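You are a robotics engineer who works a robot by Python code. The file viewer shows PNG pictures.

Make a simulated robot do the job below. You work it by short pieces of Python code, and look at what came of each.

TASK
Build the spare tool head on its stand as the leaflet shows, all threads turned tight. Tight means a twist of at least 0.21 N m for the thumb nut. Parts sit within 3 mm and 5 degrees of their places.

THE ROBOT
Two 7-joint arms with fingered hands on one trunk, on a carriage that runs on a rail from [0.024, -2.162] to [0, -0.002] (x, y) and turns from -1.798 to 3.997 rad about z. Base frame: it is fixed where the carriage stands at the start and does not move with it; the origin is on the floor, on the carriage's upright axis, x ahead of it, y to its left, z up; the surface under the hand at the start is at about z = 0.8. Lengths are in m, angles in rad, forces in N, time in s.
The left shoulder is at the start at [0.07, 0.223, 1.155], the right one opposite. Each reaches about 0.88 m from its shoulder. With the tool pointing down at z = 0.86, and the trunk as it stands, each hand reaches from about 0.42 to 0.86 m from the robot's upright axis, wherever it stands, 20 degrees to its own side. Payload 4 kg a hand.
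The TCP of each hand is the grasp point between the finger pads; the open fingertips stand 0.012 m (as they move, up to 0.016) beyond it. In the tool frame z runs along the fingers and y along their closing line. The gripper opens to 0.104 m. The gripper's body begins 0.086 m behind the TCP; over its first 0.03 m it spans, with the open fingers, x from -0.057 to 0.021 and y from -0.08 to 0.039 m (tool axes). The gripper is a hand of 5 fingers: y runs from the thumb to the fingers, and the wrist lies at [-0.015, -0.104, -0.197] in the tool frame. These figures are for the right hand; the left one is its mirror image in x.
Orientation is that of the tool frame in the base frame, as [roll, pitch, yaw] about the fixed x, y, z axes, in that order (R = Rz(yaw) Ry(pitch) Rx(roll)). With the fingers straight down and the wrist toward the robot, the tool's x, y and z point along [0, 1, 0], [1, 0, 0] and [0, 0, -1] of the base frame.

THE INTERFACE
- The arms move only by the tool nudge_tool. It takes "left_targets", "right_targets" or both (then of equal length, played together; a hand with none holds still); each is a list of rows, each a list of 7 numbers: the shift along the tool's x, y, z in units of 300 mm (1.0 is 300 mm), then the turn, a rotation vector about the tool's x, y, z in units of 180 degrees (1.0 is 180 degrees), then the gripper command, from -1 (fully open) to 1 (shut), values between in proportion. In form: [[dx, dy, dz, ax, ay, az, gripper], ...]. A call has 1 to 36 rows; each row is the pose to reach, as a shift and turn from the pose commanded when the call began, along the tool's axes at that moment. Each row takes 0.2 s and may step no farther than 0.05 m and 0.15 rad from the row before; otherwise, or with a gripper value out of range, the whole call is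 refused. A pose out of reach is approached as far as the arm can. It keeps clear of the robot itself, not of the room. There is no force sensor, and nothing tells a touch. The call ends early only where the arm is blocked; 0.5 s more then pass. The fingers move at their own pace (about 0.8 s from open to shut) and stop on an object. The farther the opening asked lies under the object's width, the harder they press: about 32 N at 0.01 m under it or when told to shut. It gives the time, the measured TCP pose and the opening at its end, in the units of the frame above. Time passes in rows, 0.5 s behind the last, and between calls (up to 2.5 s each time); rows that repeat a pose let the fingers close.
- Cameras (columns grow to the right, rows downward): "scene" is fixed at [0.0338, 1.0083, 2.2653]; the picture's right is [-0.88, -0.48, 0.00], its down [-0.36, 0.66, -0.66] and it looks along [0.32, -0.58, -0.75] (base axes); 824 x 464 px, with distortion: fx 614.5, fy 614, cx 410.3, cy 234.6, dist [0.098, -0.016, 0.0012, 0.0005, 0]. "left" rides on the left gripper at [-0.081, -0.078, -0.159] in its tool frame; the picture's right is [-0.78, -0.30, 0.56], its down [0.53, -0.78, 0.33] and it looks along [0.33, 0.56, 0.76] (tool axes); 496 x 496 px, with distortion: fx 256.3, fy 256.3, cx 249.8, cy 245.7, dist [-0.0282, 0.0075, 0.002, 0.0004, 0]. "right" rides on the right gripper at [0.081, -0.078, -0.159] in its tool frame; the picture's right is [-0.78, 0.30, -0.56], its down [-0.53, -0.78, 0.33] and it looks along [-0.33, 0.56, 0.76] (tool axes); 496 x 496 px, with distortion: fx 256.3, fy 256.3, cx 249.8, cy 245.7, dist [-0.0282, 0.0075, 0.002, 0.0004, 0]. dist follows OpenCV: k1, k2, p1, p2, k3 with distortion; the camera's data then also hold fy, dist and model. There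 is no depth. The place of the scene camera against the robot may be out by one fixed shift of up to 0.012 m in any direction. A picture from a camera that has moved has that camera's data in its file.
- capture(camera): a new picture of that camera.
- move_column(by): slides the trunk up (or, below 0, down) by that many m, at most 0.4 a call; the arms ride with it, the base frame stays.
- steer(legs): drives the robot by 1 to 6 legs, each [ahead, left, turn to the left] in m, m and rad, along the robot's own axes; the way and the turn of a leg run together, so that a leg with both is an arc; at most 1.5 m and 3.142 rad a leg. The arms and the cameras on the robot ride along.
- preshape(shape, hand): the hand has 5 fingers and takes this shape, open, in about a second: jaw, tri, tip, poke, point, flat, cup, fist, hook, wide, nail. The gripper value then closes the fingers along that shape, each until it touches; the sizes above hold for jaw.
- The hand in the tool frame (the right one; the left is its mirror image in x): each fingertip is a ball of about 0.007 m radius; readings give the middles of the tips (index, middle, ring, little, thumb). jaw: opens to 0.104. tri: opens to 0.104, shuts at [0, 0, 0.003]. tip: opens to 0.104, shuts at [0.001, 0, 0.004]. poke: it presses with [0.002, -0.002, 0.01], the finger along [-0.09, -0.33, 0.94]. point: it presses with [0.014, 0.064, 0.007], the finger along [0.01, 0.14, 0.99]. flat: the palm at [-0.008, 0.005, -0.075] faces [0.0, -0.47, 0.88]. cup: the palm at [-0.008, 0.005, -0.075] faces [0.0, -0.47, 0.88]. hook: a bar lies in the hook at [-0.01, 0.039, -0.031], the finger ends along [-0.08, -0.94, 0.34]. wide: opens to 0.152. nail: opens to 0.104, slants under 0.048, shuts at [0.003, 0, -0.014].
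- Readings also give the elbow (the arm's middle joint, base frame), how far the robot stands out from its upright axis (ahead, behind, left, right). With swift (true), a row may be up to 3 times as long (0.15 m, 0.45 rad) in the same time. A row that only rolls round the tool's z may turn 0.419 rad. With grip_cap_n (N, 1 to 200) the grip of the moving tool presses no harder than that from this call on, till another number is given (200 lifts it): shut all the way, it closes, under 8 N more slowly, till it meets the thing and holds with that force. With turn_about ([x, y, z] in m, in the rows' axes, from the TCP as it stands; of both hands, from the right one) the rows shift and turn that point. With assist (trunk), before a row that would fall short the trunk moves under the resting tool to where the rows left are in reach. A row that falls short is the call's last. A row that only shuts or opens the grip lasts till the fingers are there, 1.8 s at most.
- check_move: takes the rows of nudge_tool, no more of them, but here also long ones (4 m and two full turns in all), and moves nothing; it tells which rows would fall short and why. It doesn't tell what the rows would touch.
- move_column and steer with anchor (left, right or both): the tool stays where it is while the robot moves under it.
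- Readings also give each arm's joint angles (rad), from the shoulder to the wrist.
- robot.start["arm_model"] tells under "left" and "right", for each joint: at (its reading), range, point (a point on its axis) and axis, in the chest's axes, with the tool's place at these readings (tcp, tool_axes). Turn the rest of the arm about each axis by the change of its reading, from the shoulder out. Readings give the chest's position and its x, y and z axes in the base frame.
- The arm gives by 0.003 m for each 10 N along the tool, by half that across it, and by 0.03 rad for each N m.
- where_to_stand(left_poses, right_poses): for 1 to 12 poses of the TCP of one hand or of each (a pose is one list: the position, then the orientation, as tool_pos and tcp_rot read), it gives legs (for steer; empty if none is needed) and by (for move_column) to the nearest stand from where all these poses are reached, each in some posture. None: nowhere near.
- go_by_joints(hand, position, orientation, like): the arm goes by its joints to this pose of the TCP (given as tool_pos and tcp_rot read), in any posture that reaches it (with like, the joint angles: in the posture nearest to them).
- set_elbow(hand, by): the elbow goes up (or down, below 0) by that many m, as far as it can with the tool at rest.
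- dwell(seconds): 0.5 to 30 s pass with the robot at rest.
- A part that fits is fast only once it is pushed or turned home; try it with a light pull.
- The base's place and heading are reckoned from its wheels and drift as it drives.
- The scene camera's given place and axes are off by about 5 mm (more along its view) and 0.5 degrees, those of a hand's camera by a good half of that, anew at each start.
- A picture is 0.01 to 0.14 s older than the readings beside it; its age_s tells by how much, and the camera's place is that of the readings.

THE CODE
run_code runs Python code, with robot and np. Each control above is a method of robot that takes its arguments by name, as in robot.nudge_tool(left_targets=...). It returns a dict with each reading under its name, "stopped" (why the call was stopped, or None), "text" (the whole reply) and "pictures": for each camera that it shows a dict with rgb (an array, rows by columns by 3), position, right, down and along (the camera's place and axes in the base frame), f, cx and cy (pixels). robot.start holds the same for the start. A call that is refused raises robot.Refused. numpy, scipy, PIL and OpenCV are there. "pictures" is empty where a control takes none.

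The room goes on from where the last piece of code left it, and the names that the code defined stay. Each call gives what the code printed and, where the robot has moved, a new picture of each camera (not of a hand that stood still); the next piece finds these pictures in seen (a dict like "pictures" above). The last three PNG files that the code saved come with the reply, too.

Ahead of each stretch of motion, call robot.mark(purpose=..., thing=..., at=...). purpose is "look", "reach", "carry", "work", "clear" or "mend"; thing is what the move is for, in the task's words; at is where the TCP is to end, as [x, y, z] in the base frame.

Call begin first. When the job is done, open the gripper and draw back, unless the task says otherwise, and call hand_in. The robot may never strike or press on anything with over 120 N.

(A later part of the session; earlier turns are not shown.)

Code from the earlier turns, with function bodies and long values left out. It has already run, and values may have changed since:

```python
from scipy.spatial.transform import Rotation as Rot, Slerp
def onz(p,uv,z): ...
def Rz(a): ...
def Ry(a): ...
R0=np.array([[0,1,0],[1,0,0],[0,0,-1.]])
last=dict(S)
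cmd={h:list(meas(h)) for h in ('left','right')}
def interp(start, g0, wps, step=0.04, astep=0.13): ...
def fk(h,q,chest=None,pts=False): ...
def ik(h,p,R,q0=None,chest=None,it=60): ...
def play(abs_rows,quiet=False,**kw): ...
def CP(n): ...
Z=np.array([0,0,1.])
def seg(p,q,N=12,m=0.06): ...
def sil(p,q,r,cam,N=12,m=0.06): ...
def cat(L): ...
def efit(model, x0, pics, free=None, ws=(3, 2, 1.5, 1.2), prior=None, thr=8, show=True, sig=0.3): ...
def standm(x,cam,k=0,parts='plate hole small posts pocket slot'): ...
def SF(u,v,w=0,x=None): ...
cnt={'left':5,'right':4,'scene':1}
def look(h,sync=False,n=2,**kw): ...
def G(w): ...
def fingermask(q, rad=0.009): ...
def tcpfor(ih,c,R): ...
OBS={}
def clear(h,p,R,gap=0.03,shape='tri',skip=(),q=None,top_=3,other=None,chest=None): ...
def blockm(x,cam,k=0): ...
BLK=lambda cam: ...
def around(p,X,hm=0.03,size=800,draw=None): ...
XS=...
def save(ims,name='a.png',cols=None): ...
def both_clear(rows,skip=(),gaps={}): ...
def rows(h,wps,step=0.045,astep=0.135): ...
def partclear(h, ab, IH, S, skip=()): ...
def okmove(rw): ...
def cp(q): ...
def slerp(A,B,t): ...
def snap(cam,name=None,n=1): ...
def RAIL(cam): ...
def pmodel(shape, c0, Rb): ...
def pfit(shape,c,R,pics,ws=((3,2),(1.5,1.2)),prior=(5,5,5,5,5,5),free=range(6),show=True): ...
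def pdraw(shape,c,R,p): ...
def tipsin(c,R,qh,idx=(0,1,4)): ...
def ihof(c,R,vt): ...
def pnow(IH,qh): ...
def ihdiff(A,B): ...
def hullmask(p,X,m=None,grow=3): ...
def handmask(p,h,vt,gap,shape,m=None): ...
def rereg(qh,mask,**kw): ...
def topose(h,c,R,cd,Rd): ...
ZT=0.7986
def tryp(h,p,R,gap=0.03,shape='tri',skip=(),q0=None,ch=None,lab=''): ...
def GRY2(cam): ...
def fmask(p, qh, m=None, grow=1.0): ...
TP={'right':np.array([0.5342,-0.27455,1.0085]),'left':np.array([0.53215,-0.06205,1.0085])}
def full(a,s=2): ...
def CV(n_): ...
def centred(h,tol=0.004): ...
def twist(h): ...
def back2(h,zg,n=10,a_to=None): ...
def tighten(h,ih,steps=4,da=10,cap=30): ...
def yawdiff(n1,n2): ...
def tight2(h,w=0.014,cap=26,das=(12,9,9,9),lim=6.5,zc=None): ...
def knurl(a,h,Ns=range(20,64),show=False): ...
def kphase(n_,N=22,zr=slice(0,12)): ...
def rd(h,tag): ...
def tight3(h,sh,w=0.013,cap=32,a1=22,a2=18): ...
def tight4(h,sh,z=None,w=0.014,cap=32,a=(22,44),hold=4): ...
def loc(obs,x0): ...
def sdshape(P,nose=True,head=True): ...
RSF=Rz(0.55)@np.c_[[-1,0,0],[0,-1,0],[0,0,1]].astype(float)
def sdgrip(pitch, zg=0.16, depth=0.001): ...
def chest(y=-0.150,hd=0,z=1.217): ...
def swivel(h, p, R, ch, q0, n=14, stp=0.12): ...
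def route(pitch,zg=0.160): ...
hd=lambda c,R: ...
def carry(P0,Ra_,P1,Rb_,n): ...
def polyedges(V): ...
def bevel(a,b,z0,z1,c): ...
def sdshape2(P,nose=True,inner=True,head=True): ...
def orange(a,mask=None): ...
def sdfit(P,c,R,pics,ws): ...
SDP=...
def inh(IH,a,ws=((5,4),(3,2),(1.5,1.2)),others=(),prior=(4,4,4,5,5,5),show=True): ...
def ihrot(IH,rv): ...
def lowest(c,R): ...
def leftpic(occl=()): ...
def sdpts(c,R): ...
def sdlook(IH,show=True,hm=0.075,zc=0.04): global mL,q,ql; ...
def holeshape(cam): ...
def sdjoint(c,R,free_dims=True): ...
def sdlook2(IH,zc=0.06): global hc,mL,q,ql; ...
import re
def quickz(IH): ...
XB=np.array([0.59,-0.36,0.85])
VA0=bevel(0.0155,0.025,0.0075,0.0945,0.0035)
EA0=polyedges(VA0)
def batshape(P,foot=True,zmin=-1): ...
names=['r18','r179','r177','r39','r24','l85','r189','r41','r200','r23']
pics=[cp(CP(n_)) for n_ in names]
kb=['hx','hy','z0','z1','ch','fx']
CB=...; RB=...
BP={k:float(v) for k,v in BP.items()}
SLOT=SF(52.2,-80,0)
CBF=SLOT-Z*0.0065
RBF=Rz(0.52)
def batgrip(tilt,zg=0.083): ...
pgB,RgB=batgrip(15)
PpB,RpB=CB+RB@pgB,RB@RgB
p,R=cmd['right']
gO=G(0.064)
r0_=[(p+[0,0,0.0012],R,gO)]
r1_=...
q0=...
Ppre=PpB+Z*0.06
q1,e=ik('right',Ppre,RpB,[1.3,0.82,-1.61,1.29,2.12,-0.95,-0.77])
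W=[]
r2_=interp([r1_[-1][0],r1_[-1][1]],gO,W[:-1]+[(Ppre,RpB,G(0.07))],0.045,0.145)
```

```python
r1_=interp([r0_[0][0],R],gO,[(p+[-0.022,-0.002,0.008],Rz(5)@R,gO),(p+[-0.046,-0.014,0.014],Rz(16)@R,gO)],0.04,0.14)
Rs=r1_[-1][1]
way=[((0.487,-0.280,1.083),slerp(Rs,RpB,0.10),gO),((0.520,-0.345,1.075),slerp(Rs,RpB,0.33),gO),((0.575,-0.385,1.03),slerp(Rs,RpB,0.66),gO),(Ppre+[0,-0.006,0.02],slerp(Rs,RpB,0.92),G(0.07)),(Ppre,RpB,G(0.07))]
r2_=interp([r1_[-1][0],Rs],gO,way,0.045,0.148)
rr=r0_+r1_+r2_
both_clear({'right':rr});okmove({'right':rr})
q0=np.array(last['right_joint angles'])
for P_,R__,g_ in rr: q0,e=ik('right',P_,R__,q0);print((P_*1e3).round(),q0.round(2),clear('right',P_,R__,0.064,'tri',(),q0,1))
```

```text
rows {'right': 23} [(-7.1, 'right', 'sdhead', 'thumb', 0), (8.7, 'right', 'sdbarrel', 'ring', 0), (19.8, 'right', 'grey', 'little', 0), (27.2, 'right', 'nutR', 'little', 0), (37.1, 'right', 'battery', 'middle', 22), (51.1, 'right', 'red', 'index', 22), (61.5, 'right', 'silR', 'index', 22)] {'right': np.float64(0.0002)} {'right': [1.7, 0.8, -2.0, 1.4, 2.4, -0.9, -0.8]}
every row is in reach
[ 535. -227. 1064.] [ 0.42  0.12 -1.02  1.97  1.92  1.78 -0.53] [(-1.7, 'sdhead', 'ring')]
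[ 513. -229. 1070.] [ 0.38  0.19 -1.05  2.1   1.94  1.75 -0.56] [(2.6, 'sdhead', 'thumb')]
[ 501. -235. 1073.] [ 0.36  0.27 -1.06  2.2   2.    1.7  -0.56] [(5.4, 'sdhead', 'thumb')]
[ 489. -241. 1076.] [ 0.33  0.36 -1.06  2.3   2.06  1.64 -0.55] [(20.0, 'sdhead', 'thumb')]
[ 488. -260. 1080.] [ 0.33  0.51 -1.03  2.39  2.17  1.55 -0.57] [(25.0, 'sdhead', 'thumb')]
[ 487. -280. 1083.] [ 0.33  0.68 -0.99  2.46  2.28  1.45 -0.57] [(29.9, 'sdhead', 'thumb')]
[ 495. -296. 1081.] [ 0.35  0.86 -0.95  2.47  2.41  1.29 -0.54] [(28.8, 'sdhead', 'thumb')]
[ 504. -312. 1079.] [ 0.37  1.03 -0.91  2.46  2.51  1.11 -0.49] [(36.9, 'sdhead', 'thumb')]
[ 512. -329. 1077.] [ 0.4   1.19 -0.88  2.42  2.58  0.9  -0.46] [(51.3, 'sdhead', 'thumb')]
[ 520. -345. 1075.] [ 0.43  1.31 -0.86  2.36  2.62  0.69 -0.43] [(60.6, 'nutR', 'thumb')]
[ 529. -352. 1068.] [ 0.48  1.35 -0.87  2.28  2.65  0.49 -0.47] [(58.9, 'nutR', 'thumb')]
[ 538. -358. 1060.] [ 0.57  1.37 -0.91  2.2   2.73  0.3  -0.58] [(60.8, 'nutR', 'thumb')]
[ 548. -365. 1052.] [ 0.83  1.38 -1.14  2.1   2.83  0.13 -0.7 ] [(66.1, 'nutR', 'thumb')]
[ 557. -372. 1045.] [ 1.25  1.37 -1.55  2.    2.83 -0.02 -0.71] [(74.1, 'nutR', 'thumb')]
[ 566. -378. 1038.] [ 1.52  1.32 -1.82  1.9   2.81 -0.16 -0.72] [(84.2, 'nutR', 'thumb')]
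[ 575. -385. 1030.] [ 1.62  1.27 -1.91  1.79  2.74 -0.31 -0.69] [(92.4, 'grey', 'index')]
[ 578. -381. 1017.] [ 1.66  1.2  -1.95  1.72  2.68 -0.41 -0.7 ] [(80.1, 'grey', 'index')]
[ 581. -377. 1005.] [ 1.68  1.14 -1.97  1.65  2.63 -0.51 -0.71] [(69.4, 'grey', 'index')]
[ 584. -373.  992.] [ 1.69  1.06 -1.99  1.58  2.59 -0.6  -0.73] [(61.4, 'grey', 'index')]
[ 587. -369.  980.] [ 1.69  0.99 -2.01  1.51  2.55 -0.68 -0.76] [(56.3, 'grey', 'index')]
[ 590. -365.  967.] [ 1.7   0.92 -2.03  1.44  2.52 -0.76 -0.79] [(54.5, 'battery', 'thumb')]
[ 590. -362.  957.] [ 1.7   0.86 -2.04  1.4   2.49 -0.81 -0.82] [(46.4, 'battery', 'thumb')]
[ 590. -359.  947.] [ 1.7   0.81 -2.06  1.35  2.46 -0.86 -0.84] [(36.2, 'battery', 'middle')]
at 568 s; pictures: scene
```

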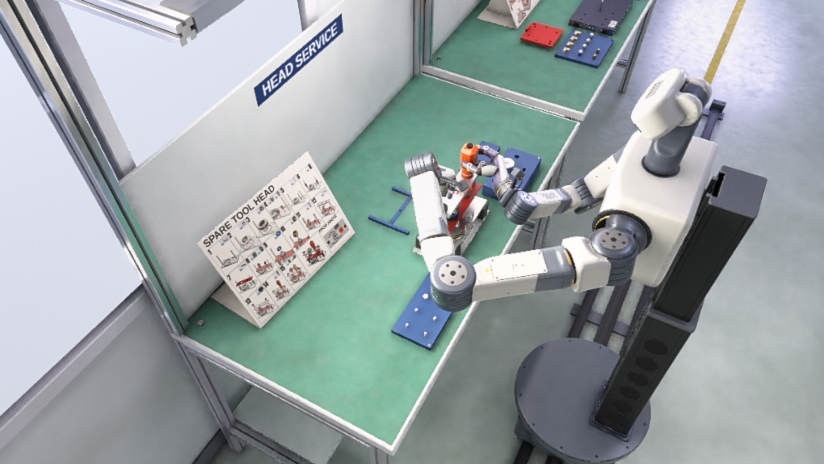

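```python
gO=G(0.072)
r0_=[(p,R,gO)]
r1_=interp([p,R],gO,[(p+[-0.022,0.001,0.008],Rz(4)@R,gO),(p+[-0.046,-0.010,0.014],Rz(16)@R,gO)],0.04,0.14)
r2_=interp([r1_[-1][0],Rs],gO,[(a,b,gO) for a,b,c in way],0.045,0.148)
both_clear({'right':r0_+r1_+r2_})
robot.mark(purpose='clear',thing='screwdriver',at=list(r1_[-1][0]))
play({'right':r0_+r0_+r1_},quiet=True);rd('right','clear')
robot.mark(purpose='reach',thing='battery',at=list(PpB))
play({'right':r2_});print(last['right_joint angles'])
q=look('right',parts='plate',extra=[GRY2,RAIL,BLK])
```

```text
rows {'right': 23} [(-5.8, 'right', 'sdhead', 'thumb', 0), (8.6, 'right', 'sdbarrel', 'ring', 0), (19.4, 'right', 'grey', 'little', 0), (27.1, 'right', 'nutR', 'little', 0), (37.5, 'right', 'battery', 'middle', 22), (51.1, 'right', 'red', 'index', 22), (61.5, 'right', 'silR', 'index', 22)] {'right': np.float64(0.0002)} {'right': [1.7, 0.8, -2.0, 1.4, 2.4, -0.9, -0.8]}
clear t 571.3 err [-1.  -1.   0.2] rot [-0.17  0.25  0.05] gap 0.0717 twist 0.0 [[9.6, 43.2, 3.4], [-8.5, 42.9, 4.0], [0.5, -43.8, 3.2]] [0.295, 0.326, -1.026, 2.295, 2.039, 1.597, -0.585]
right pos [ 0.5896 -0.3626  0.9468] err mm [-0.8 -3.4 -0.6] rot err deg [-0.07  0.05  0.16] gap 0.0717 t 575.7
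[1.595, 0.845, -1.869, 1.358, 2.304, -0.93, -0.761]
Traceback (most recent call last):
  File "code25", line 41, in look
    q=register(name,**kw);v,Rv=vtcp(q);q['name']=name;q['vt']=(v,Rv)
  File "code65", line 20, in register
    for f in EXTRA+(extra or []): L=L+f(q['position'])
                                      ~^^^^^^^^^^^^^^^
  File "code46", line 5, in <lambda>
    BLK=lambda cam:blockm(XB,cam)
                   ~~~~~~^^^^^^^^
  File "code45", line 3, in blockm
    c=x[:3]/1e3;R=Rz(x[3]);f=lambda u,v:c+R@np.array([u,v,0])/1e3
                     ~^^^
IndexError: index 3 is out of bounds for axis 0 with size 3
at 576 s; pictures: scene, right
```

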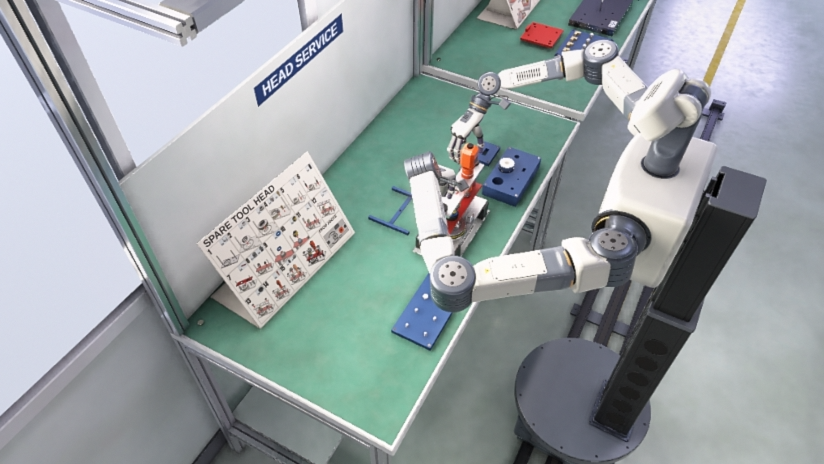

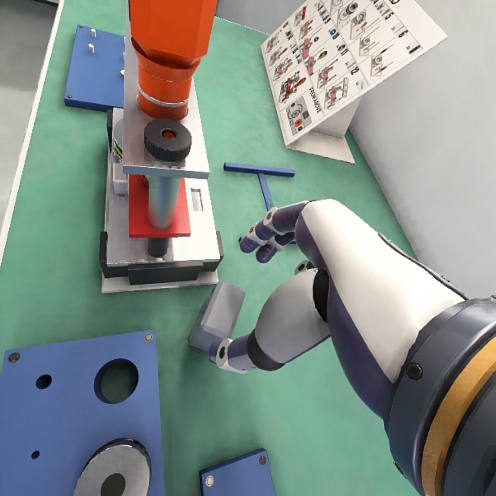

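```python
print(OBS['block'])
import types
def gnames(f):
    out=set()
    def rec(c):
        import dis
        for i in dis.get_instructions(c):
            if i.opname in('LOAD_GLOBAL','LOAD_NAME'): out.add(i.argval)
        for k in c.co_consts:
            if isinstance(k,types.CodeType): rec(k)
    rec(f.__code__);return out
mine={'XB','CB','RB','BP','X','W','L','keys','names','pics','up','down','x','a','b','m','p','R','n','rg','Pp','Rp','Pf','Rf','Pt','Rt','HOLE','SLOT','SPH','PST','FIN','P0','C_','E_','VA0','EA0','VB0','EB0','gS','gO','hd','hc','Rs','way','rr','rl','q0','q1','a0','a1','a2','a3','b0','b1','c2','R2','cb','dr','mL','zt','xt','IH1','IH2','ns','ims','PIT','pg','Rg','Rm1','Rm2','Pm1','Rm_','Ra_','kb','rd','loc','chest','orange','bevel','carry','route','lowest','inh','px','best','nL','nR','pl','Rl','RL','RR','pL','pR','Rr_','g','t','s','k','th','I','J','A_','B_','T','P','N','off','d','e','c','z_','uv','u0','v0','im'}
for nm,f in list(globals().items()):
    if isinstance(f,types.FunctionType) and f.__code__.co_filename.startswith('code'):
        num=int(re.sub(r'\D','',f.__code__.co_filename) or 0)
        u=gnames(f)&mine
        if u and num<372: print(nm,f.__code__.co_filename,u)
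```

```text
('b', array([ 0.4709, -0.4683]), array([0.061, 0.109]), 0.799, 0.841, 0.56)
vcam code5 {'P0'}
leaflet_tracks code18 {'names'}
BLK code46 {'XB'}
spring_check2 code172 {'cb'}
cm2 code203 {'R2', 'c2'}
nailcheck code243 {'Rg'}
platefit code246 {'Rg'}
gfit code249 {'Rg'}
efit2 code264 {'Rg'}
hgt code267 {'N'}
gfit2 code277 {'Rg'}
gcheck code282 {'Rg'}
mod code284 {'Rg'}
at 576 s; pictures: none, as the robot has not moved
```

```python
a=CP('r209');print([(Rz(-0.56)@(onz(a,np.array(u_,float),0.8409)-[0.4709,-0.4683,0.8409])*1e3).round(1) for u_ in((160,446),(181,399),(66,454))])
XB=np.array([470.9,-468.3,840.9,0.56,60.5,108.5,27,68,18,52,100.]);u_=(Rz(-0.56)@(onz(a,np.array((160,446.)),0.8409)-XB[:3]/1e3)*1e3);XB[6:8]=u_[:2]
u_=(Rz(-0.56)@(onz(a,np.array((181,399.)),0.8409)-XB[:3]/1e3)*1e3);XB[9:11]=np.abs(u_[:2])
pics=[cp(CP(n_)) for n_ in('r200','r189','r179','r209','r198','l198','r214','r215','l188','r205')]
XB=efit(blockm,XB,pics,ws=(4,3,2,1.2),free=[0,1,3,4,5,6,7,8,9,10],prior=[3]*11)
q=look('right',parts='plate',extra=[GRY2,RAIL,BLK])
b=cp(q);b['mask']=fmask(q,q)
c_,R_=pfit(batshape(BP,foot=False),CB,RB,[b],free=(0,1,5),ws=((3,2),(1.5,1.2)))
print('battery',c_*1e3,'vs',CB*1e3)
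save([around(q,CB+Z*0.06,0.07,950,draw=[pdraw(batshape(BP),c_,R_,q)]),around(q,np.array([0.5,-0.43,0.84]),0.12,950,draw=[cat(BLK(q['position']))[0]])],'a.png')
```

```text
[array([24.7, 67.6,  0. ]), array([ 56.5, 101.7,   0. ]), array([-54.8, 101. ,   0. ])]
fit [ 471.08 -468.17  840.9     0.55   60.2   107.87   25.12   67.7    18.26   53.02  100.57] 
 sd [0.05 0.09 0.   0.03 0.05 0.09 0.06 0.1  0.03 0.06 0.1 ] n [55, 55, 49, 58, 56, 110, 33, 38, 110, 56] med px 0.11
r228 reg: leaf 59 edges 312 med px 0.15 d mm [ 0.5  1.4 -0.3] sd [0.08 0.08 0.1 ]
  vis tcp [ 589.5 -361.9  947.4] vis-cmd [-1.  -2.7 -0. ] [-0.2   0.04 -0.07]
fit [ 588.95 -358.37  798.6     0.      0.      0.17] 
 sd [0.08 0.09 0.   0.   0.   0.26] n [67] med px 0.11
battery [ 588.9481 -358.3676  798.6   ] vs [ 589.139  -358.4059  798.6   ]
at 576 s; pictures: a.png
```

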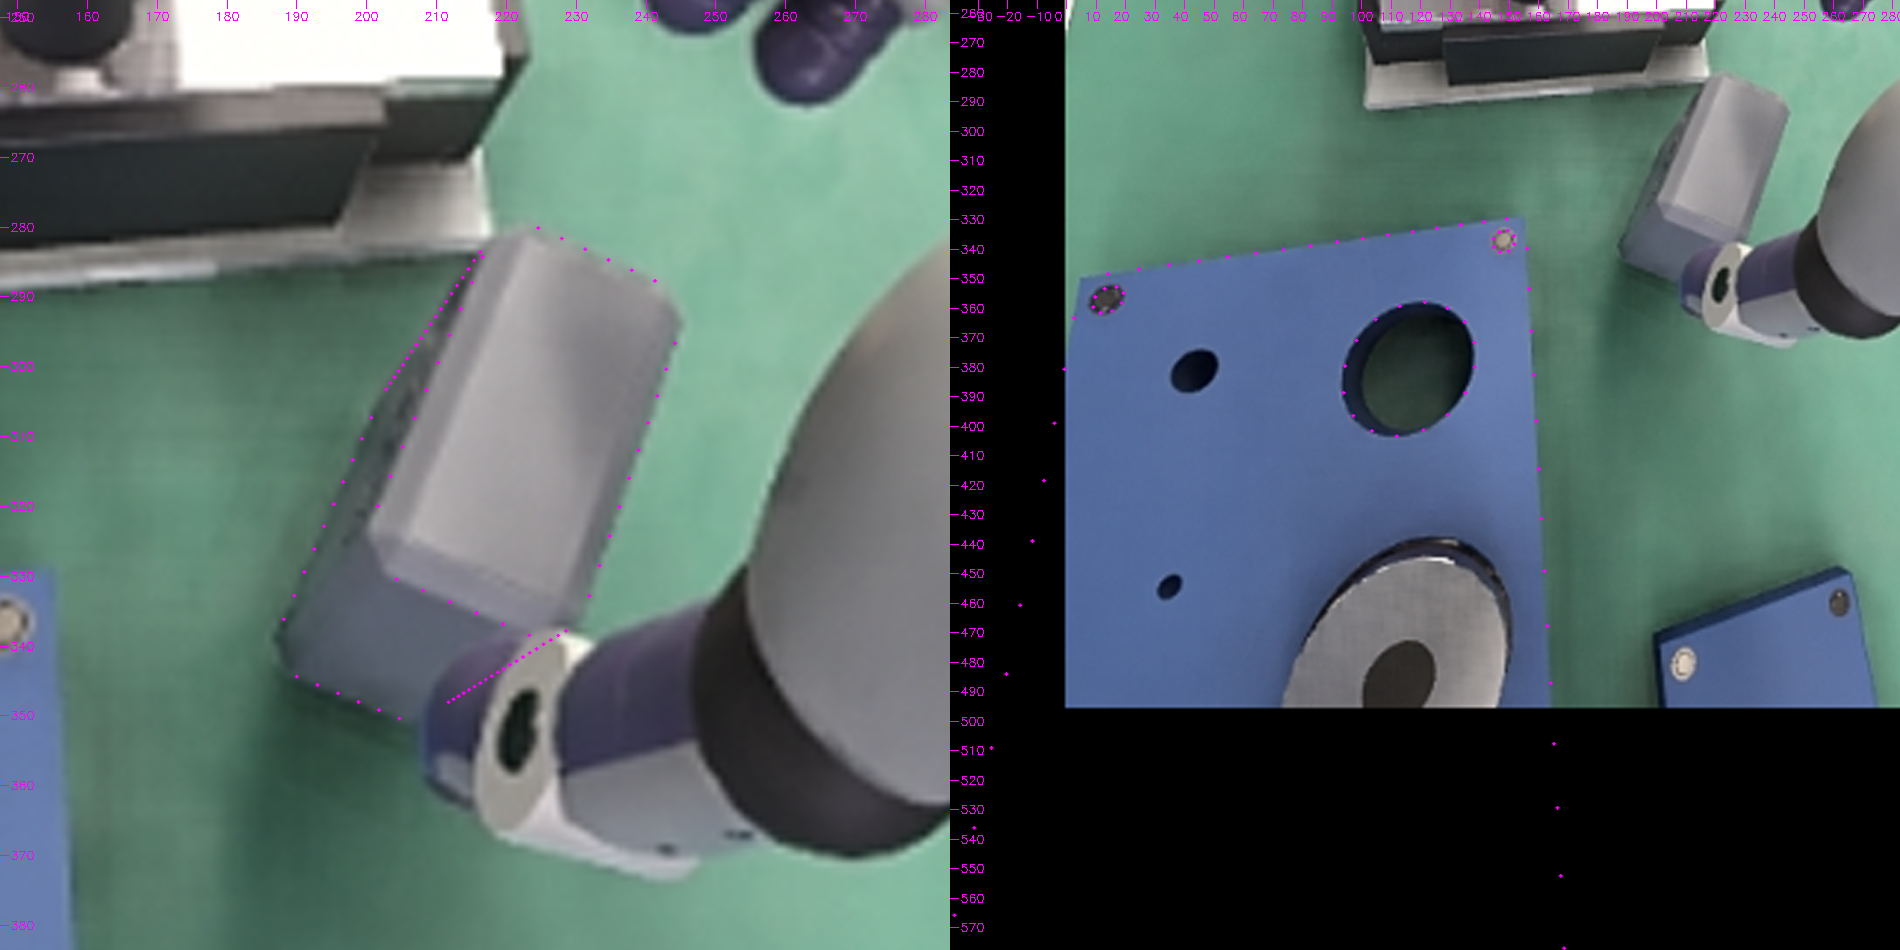

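```python
q228=q
cs,Rs_=pfit(lambda cam:[(W_-np.array([0,0,0.13]),T_) for W_,T_ in sdshape2(SDP,nose=False)(cam+np.array([0,0,0.13]))[3:]],np.array([0.5338,-0.2247,0.9035+0.13]),RSF,[orange(q)],ws=((4,3),(2,1.2)),prior=(2,2,1,0.5,0.5,4))
print('screwdriver',cs*1e3,'yaw',np.degrees(np.arctan2(-Rs_[1,0],-Rs_[0,0])))
def slotshape(cam,hx=0.0063,hy=0.0185): return [seg([hx*s_,-hy,0],[hx*s_,hy,0],12,0.08) for s_ in(1,-1)]+[seg([-hx,hy*s_,0],[hx,hy*s_,0],5,0.15) for s_ in(1,-1)]
im1=around(q,SLOT,0.035,950,draw=[pdraw(slotshape,SLOT,RBF,q)]);im2=around(q,np.array([0.5338,-0.2247,1.02]),0.06,950,draw=[pdraw(sdshape2(SDP,nose=False),cs-Rs_[:,2]*0.13,Rs_,q)])
save([im1,im2],'b.png')
CB=(CB+c_)/2;PpB=CB+RB@pgB
play({'right':rows('right',[(PpB+[0.0007,0.0015,0.02],RpB,G(0.070)),(PpB+[0.0007,0.0015,0],RpB,G(0.066))])})
q=look('right',parts='plate',extra=[GRY2,RAIL,BLK]);tipsin(CB,RB,q)
```

```text
fit [ 533.28 -223.02 1033.5     0.01    0.05   -0.34] 
 sd [0.58 1.41 1.   0.5  0.44 2.91] n [7] med px 0.04
screwdriver [ 533.276  -223.0176 1033.4999] yaw 3.492666900680533
right pos [ 0.5907 -0.3591  0.8874] err mm [-0.3 -1.4  0. ] rot err deg [ 0.03 -0.01  0.13] gap 0.0632 t 576.6
r229 reg: leaf 36 edges 294 med px 0.17 d mm [ 1.9 -0.1 -1.1] sd [0.06 0.06 0.05]
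  vis tcp [ 591.  -358.3  888.1] vis-cmd [-0.1 -0.7  0.7] [-0.08 -0.08 -0.12]
tips in the part frame [[-8.2, 39.6, 88.8], [10.0, 40.5, 82.9], [0.5, -36.9, 87.1]]
at 577 s; pictures: scene, right, b.png
```

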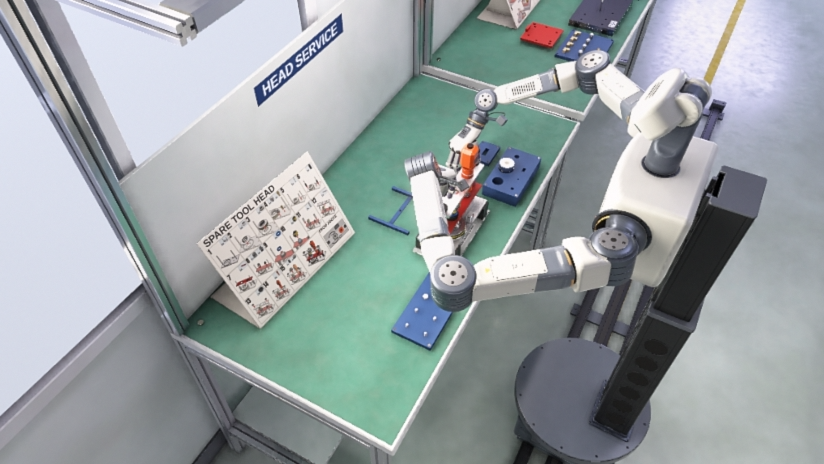

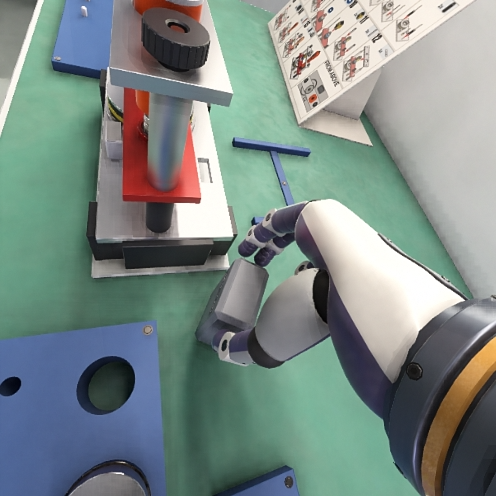

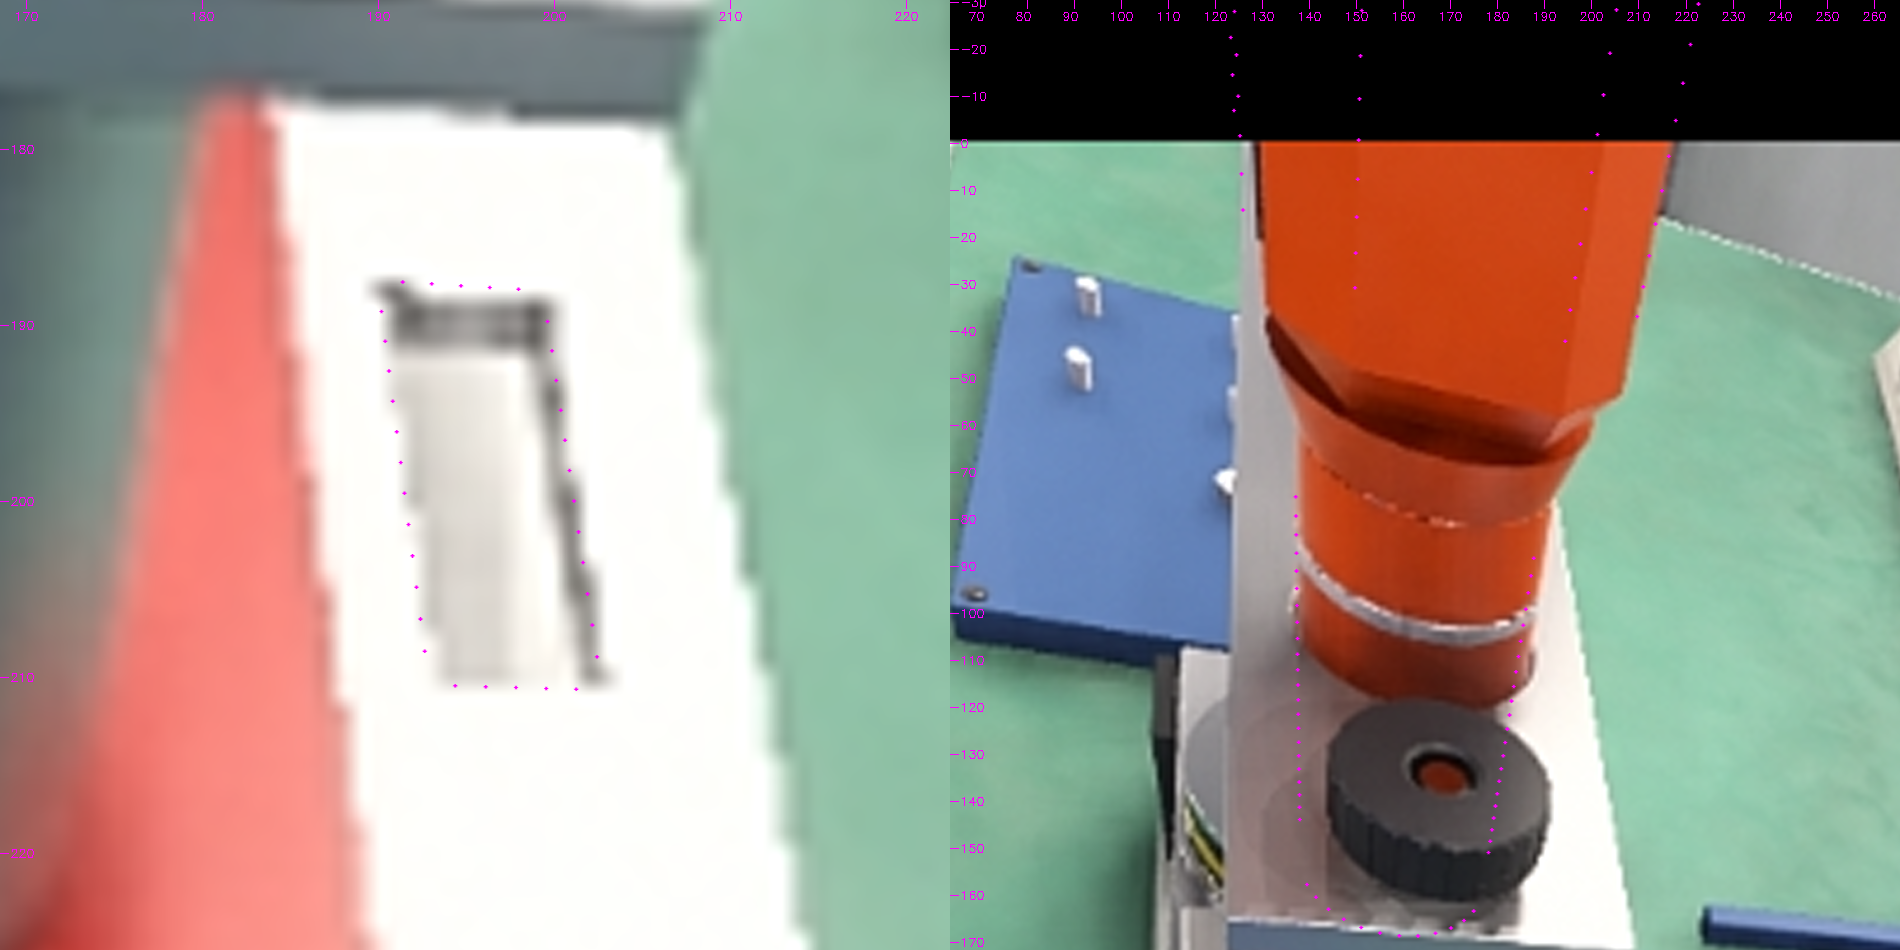

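```python
p,R=cmd['right'];p=p-RB[:,1]*0.0015;gB=G(0.040)
play({'right':[(p,R,G(0.056))]+[(p,R,gB)]*3},grip_cap_n=28,quiet=True);rd('right','grip')
q=look('right',parts='plate',extra=[GRY2,RAIL,BLK])
b=cp(q);b['mask']=fmask(q,q)
def batfit(c,R,pics,free=range(6),prior=(3,3,2,2,2,3),ws=((3,2),(1.5,1.2)),show=False):
    off=np.array([0,0,0.06]);sh=batshape(BP,foot=False);shf=lambda cam:[(W_-off,T_) for W_,T_ in sh(cam+off)]
    c2,R2=pfit(shf,c+R@off,R,pics,free=free,prior=prior,ws=ws,show=show);return c2-R2@off,R2
c_,R_=batfit(CB,RB,[b],show=True);print(c_*1e3,np.degrees(Rot.from_matrix(R_@RB.T).as_rotvec()).round(2));tipsin(c_,R_,q)
IHB=ihof(c_,R_,q['vt'])
SDC=np.array([0.5338,-0.2247,0.9035])
ql,mL=leftpic([sdpts(SDC,RSF)])
def sdpose(pics,show=True):
    off=np.array([0,0,0.16]);sh=sdshape2(SDP,nose=False)
    def shf(cam):
        L_=sh(cam+off);z=lambda t:np.array([0,0,t])
        return [(W_-off,T_) for W_,T_ in sil(z(0.096),z(0.118),SDP['rb']/1e3,cam+off,8)+L_[3:]]
    c2,R2=pfit(shf,SDC+off,RSF,pics,ws=((4,3),(2,1.2)),prior=(2,2,2,0.7,0.7,4),show=show)
    print('screwdriver head',(c2*1e3).round(1),'tilt',np.degrees(R2[:2,2]).round(2),'yaw %.1f'%np.degrees(np.arctan2(-R2[1,0],-R2[0,0])));return shf,c2,R2
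shf,c2,R2=sdpose([orange(ql,fingermask(cp(ql))['mask']),orange(q228)])
save([around(q,CB+Z*0.06,0.06,950,draw=[pdraw(batshape(BP),c_,R_,q)]),around(ql,c2,0.07,950,draw=[pdraw(shf,c2,R2,ql)])],'a.png')
```

```text
grip t 578.5 err [-1.3 -1.2  0. ] rot [ 0.03 -0.01  0.01] gap 0.0433 twist 0.5 [[9.2, 30.3, 4.3], [-8.2, 29.2, 3.3], [0.0, -31.7, 3.0]] [1.47, 0.805, -1.861, 1.29, 2.313, -0.86, -0.85]
r230 reg: leaf 35 edges 292 med px 0.17 d mm [ 0.1 -0.3 -1.2] sd [0.06 0.07 0.05]
  vis tcp [ 590.  -360.2  887.8] vis-cmd [-0.4 -1.2  0.4] [-0.14 -0.12 -0.15]
fit [ 588.83 -358.54  859.23    0.01   -0.     -0.01] 
 sd [0.14 0.14 0.39 0.14 0.12 0.2 ] n [61] med px 0.06
[ 588.9257 -358.3581  799.228 ] [ 0.17 -0.1   0.3 ]
tips in the part frame [[-7.9, 29.6, 86.6], [9.1, 28.3, 83.1], [0.8, -32.5, 85.8]]
l209 reg: leaf 1 edges 273 med px 0.18 d mm [-1.4 -0.1  0.7] sd [0.16 0.16 0.17]
  vis tcp [ 531.6  -61.4 1037.1] vis-cmd [-0.   2.5 -2.9] [ 0.02 -0.09 -0.2 ]
fit [ 536.21 -230.66 1057.68    1.26    0.6    -1.72] 
 sd [0.07 0.31 0.27 0.32 0.12 0.24] n [131, 18] med px 0.28
screwdriver head [ 536.2 -230.7 1057.7] tilt [ 2.4 -3.1] yaw 1.3
at 578 s; pictures: scene, right, a.png
```

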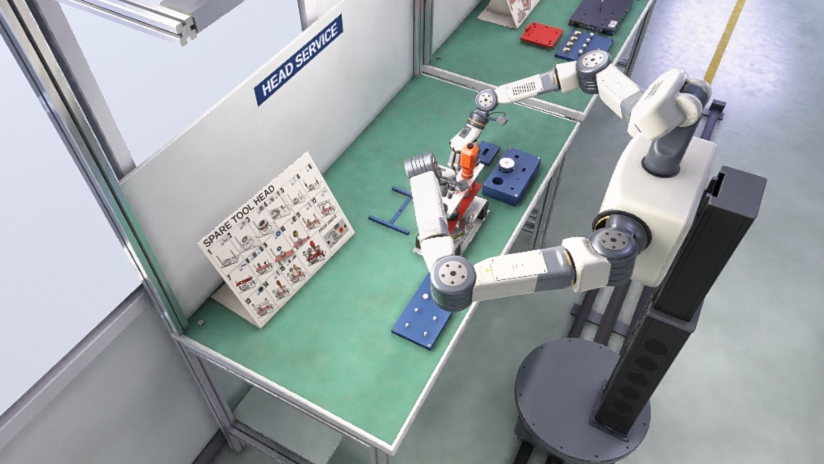

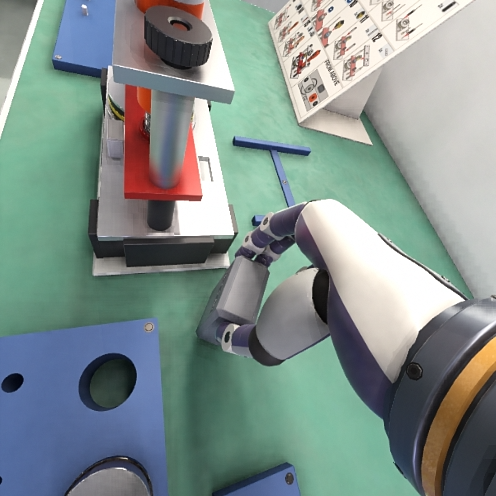

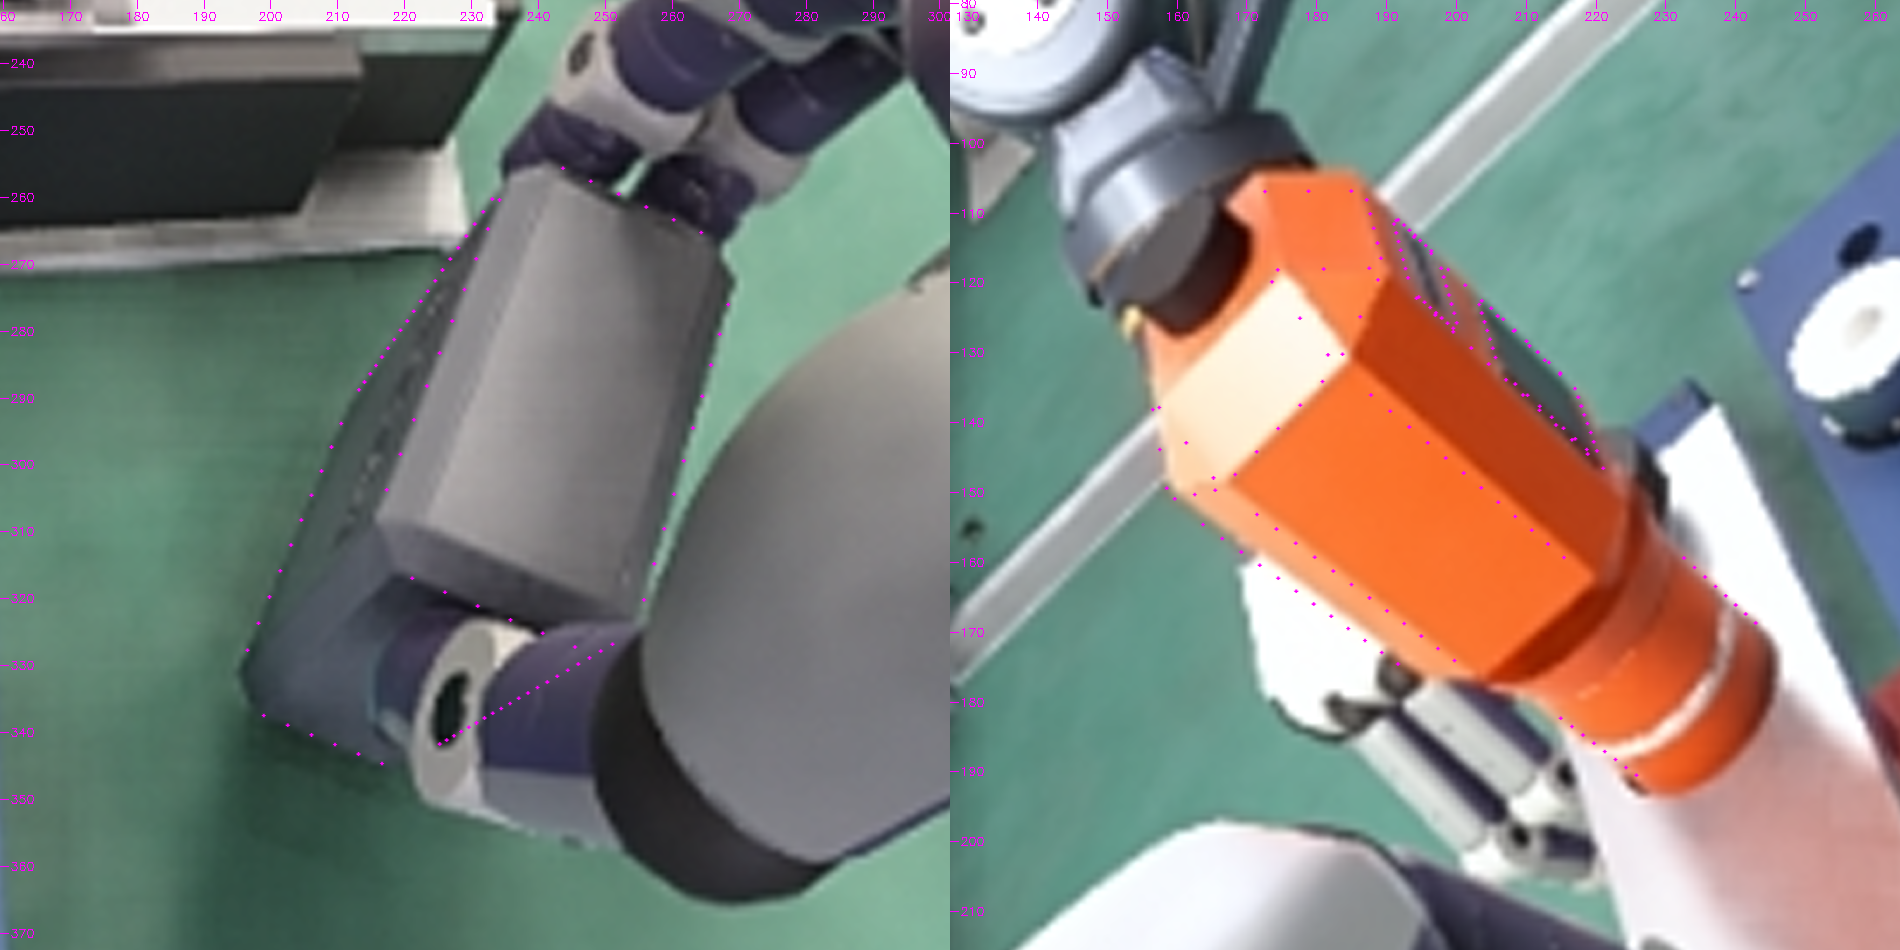

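```python
off_=q['vt'][0]-cmd['right'][0]
def batto(c,R):
    P_,R__=tcpfor(IHB,c,R);return P_-off_,R__
SPB=np.array([[0,y_,z_,0.015] for y_ in(-0.012,0.012) for z_ in(0.02,0.05,0.085)]+[[0,y_,0.005,0.006] for y_ in(-0.013,0.013)])
W_=[(*batto(CB+Z*0.02,RB),gB),(*batto(CB+[0.012,0.01,0.07],Rz(-24)),gB),(*batto(np.array([0.607,-0.29,0.880]),Rz(-10)),gB),(*batto(np.array([0.600,-0.225,0.878]),Rz(-1)),gB),(*batto(SLOT+[0.001,-0.002,0.014],RBF),gB),(*batto(SLOT+[0,0,0.008],RBF),gB)]
rr=rows('right',W_);both_clear({'right':rr},skip=('battery',));partclear('right',rr,IHB,SPB,skip=('battery',));print(OBS['stand'])
if okmove({'right':rr}):
    robot.mark(purpose='carry',thing='battery',at=list(batto(CBF,RBF)[0]))
    play({'right':rr})
    def batpts(c,R): return np.array([c+R@[sx*0.016,sy*0.027,z_] for sx in(1,-1) for sy in(1,-1) for z_ in(0,0.1)])
    def batlook(IH):
        global q
        cnt['right']+=1;n_='r%d'%cnt['right'];snap('right',n_,3);a=CV(n_);c,R=pnow(IH,a)
        m=hullmask(a,batpts(c,R),fingermask(cp(a))['mask']);m=hullmask(a,sdpts(SDC,RSF),m);m=handmask(a,'left',ql['vt'],0.04,'tri',m)
        q=rereg(a,m,parts='plate',extra=[GRY2,RAIL,BLK],sr=0.08);b=cp(q);b['mask']=fmask(q,q)
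        c,R=batfit(*pnow(IH,q),[b],prior=(1,1,0.5,1,1,1.5),show=True);IHn=ihof(c,R,q['vt']);ihdiff(IH,IHn)
        print('foot - slot',((c-SLOT)*1e3).round(1),'rot',np.degrees(Rot.from_matrix(R@RBF.T).as_rotvec()).round(2))
        save([around(q,SLOT+Z*0.03,0.06,990,draw=[pdraw(batshape(BP),c,R,q),(pdraw(slotshape,SLOT,RBF,q),(0,255,255)),(cat(standm(XS,q['position'],0,'plate'))[0],(255,255,0))]),full(q)],'a.png');return IHn,c,R
    IHB2,c_,R_=batlook(IHB)
```

```text
rows {'right': 9} [(16.3, 'right', 'grey', 'index', 7), (21.3, 'right', 'sdhead', 'camera', 8), (26.2, 'right', 'sdbarrel', 'thumb', 8), (29.9, 'right', 'cube', 'index', 8), (41.4, 'right', 'stand', 'index', 0), (44.8, 'right', 'red', 'index', 1), (46.2, 'right', 'nutR', 'thumb', 7)] {'right': np.float64(0.0002)} {'right': [1.5, 0.4, -1.8, 1.1, 2.4, -1.2, -1.0]}
right part clearance [(5.2, 'table', 0), (6.6, 'stand', 8), (9.8, 'red', 8), (20.6, 'sdbarrel', 8), (21.8, 'boss', 8)]
('b', array([ 0.543 , -0.1684]), array([0.067, 0.128]), 0.799, 0.8553, 0.58)
every row is in reach
right pos [ 0.5892 -0.2059  0.9506] err mm [ 1.6 -2.4 -0.8] rot err deg [-0.27  0.02 -0.1 ] gap 0.0443 t 580.8
r231 reg: leaf 31 edges 138 med px 0.2 d mm [-0.   0.6 -0.3] sd [0.12 0.09 0.16]
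  vis tcp [ 589.8 -205.5  950.5] vis-cmd [ 2.1 -2.  -1. ] [-0.26  0.15 -0.23]
fit [ 587.96 -205.33  921.99    0.01    0.     -0.07] 
 sd [0.08 0.15 0.36 0.13 0.09 0.23] n [60] med px 0.11
in-hand change mm [-0.4 -0.6 -0.2] deg [-0.15 -0.33  0.9 ]
foot - slot [ 2.7 -1.7  6.7] rot [-0.35 -0.19 -1.13]
at 581 s; pictures: scene, right, a.png
```

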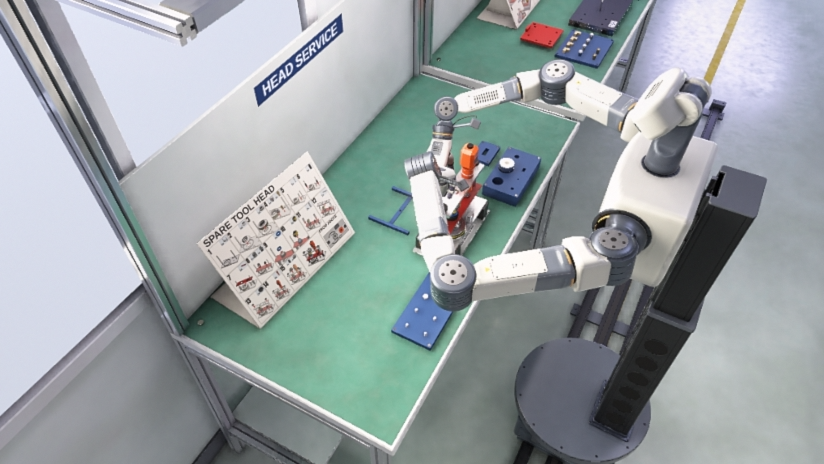

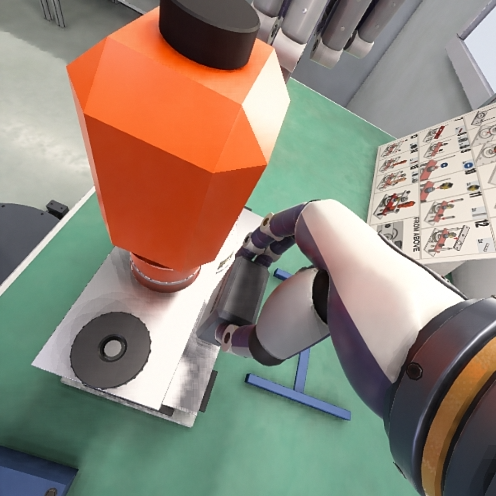

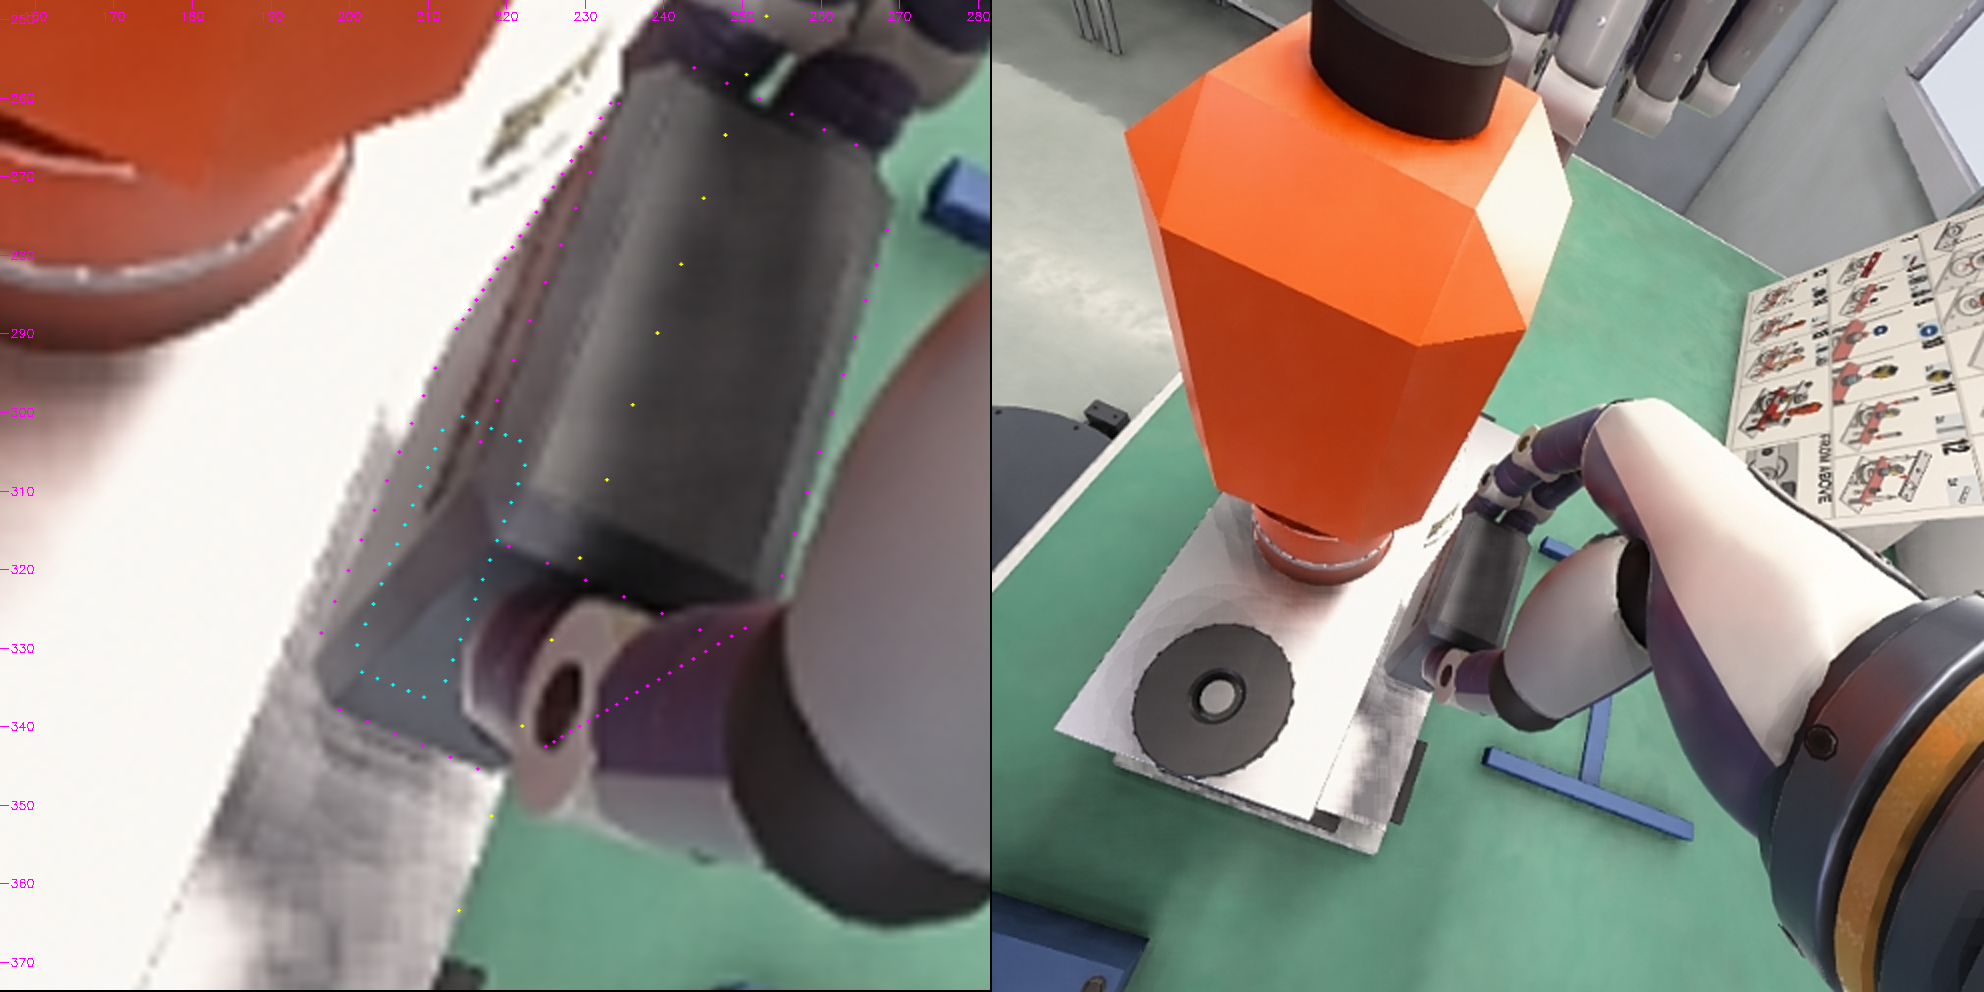

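```python
q231=q
Pt,Rt=topose('right',c_,R_,SLOT+[0.0008,-0.0007,0.0028],RBF)
play({'right':[((Pt+cmd['right'][0])/2+Z*0.001,Rt,gB),(Pt,Rt,gB)]})
IHB2,c_,R_=batlook(IHB2)
V_=bevel(SDP['hx']/1e3,SDP['hy']/1e3,0.131,SDP['zt']/1e3,SDP['ch']/1e3)
a=q231;P2=np.array([[85.5,113],[212.8,172.5],[266.5,164],[241.5,104],[106.5,35],[67.5,68]])
for u_,z_ in zip(P2,[1.094,1.094,1.094,1.105,1.105,1.094]): print((onz(a,u_,z_)*1e3).round(1))
```

```text
right pos [ 0.5858 -0.2057  0.9463] err mm [-0.2 -2.7 -1.2] rot err deg [-0.24  0.11 -0.01] gap 0.0443 t 581.4
r232 reg: leaf 28 edges 165 med px 0.2 d mm [ 0.8  2.2 -0.1] sd [0.11 0.08 0.15]
  vis tcp [ 587.1 -204.4  947.1] vis-cmd [ 1.  -1.4 -0.5] [-0.27  0.09 -0.12]
fit [ 584.74 -204.28  919.1     0.05   -0.1    -0.36] 
 sd [0.08 0.16 0.4  0.15 0.1  0.22] n [61] med px 0.23
in-hand change mm [ 0.3  0.1 -0.4] deg [-0.76 -0.31  1.81]
foot - slot [-0.4 -0.1  3.8] rot [ 0.26 -0.37 -1.84]
[ 523.9 -250.2 1094. ]
[ 547.3 -249.4 1094. ]
[ 555.7 -240.3 1094. ]
[ 547.4 -244.  1105. ]
[ 525.5 -244.8 1105. ]
[ 514.9 -242.  1094. ]
at 581 s; pictures: scene, right, a.png
```

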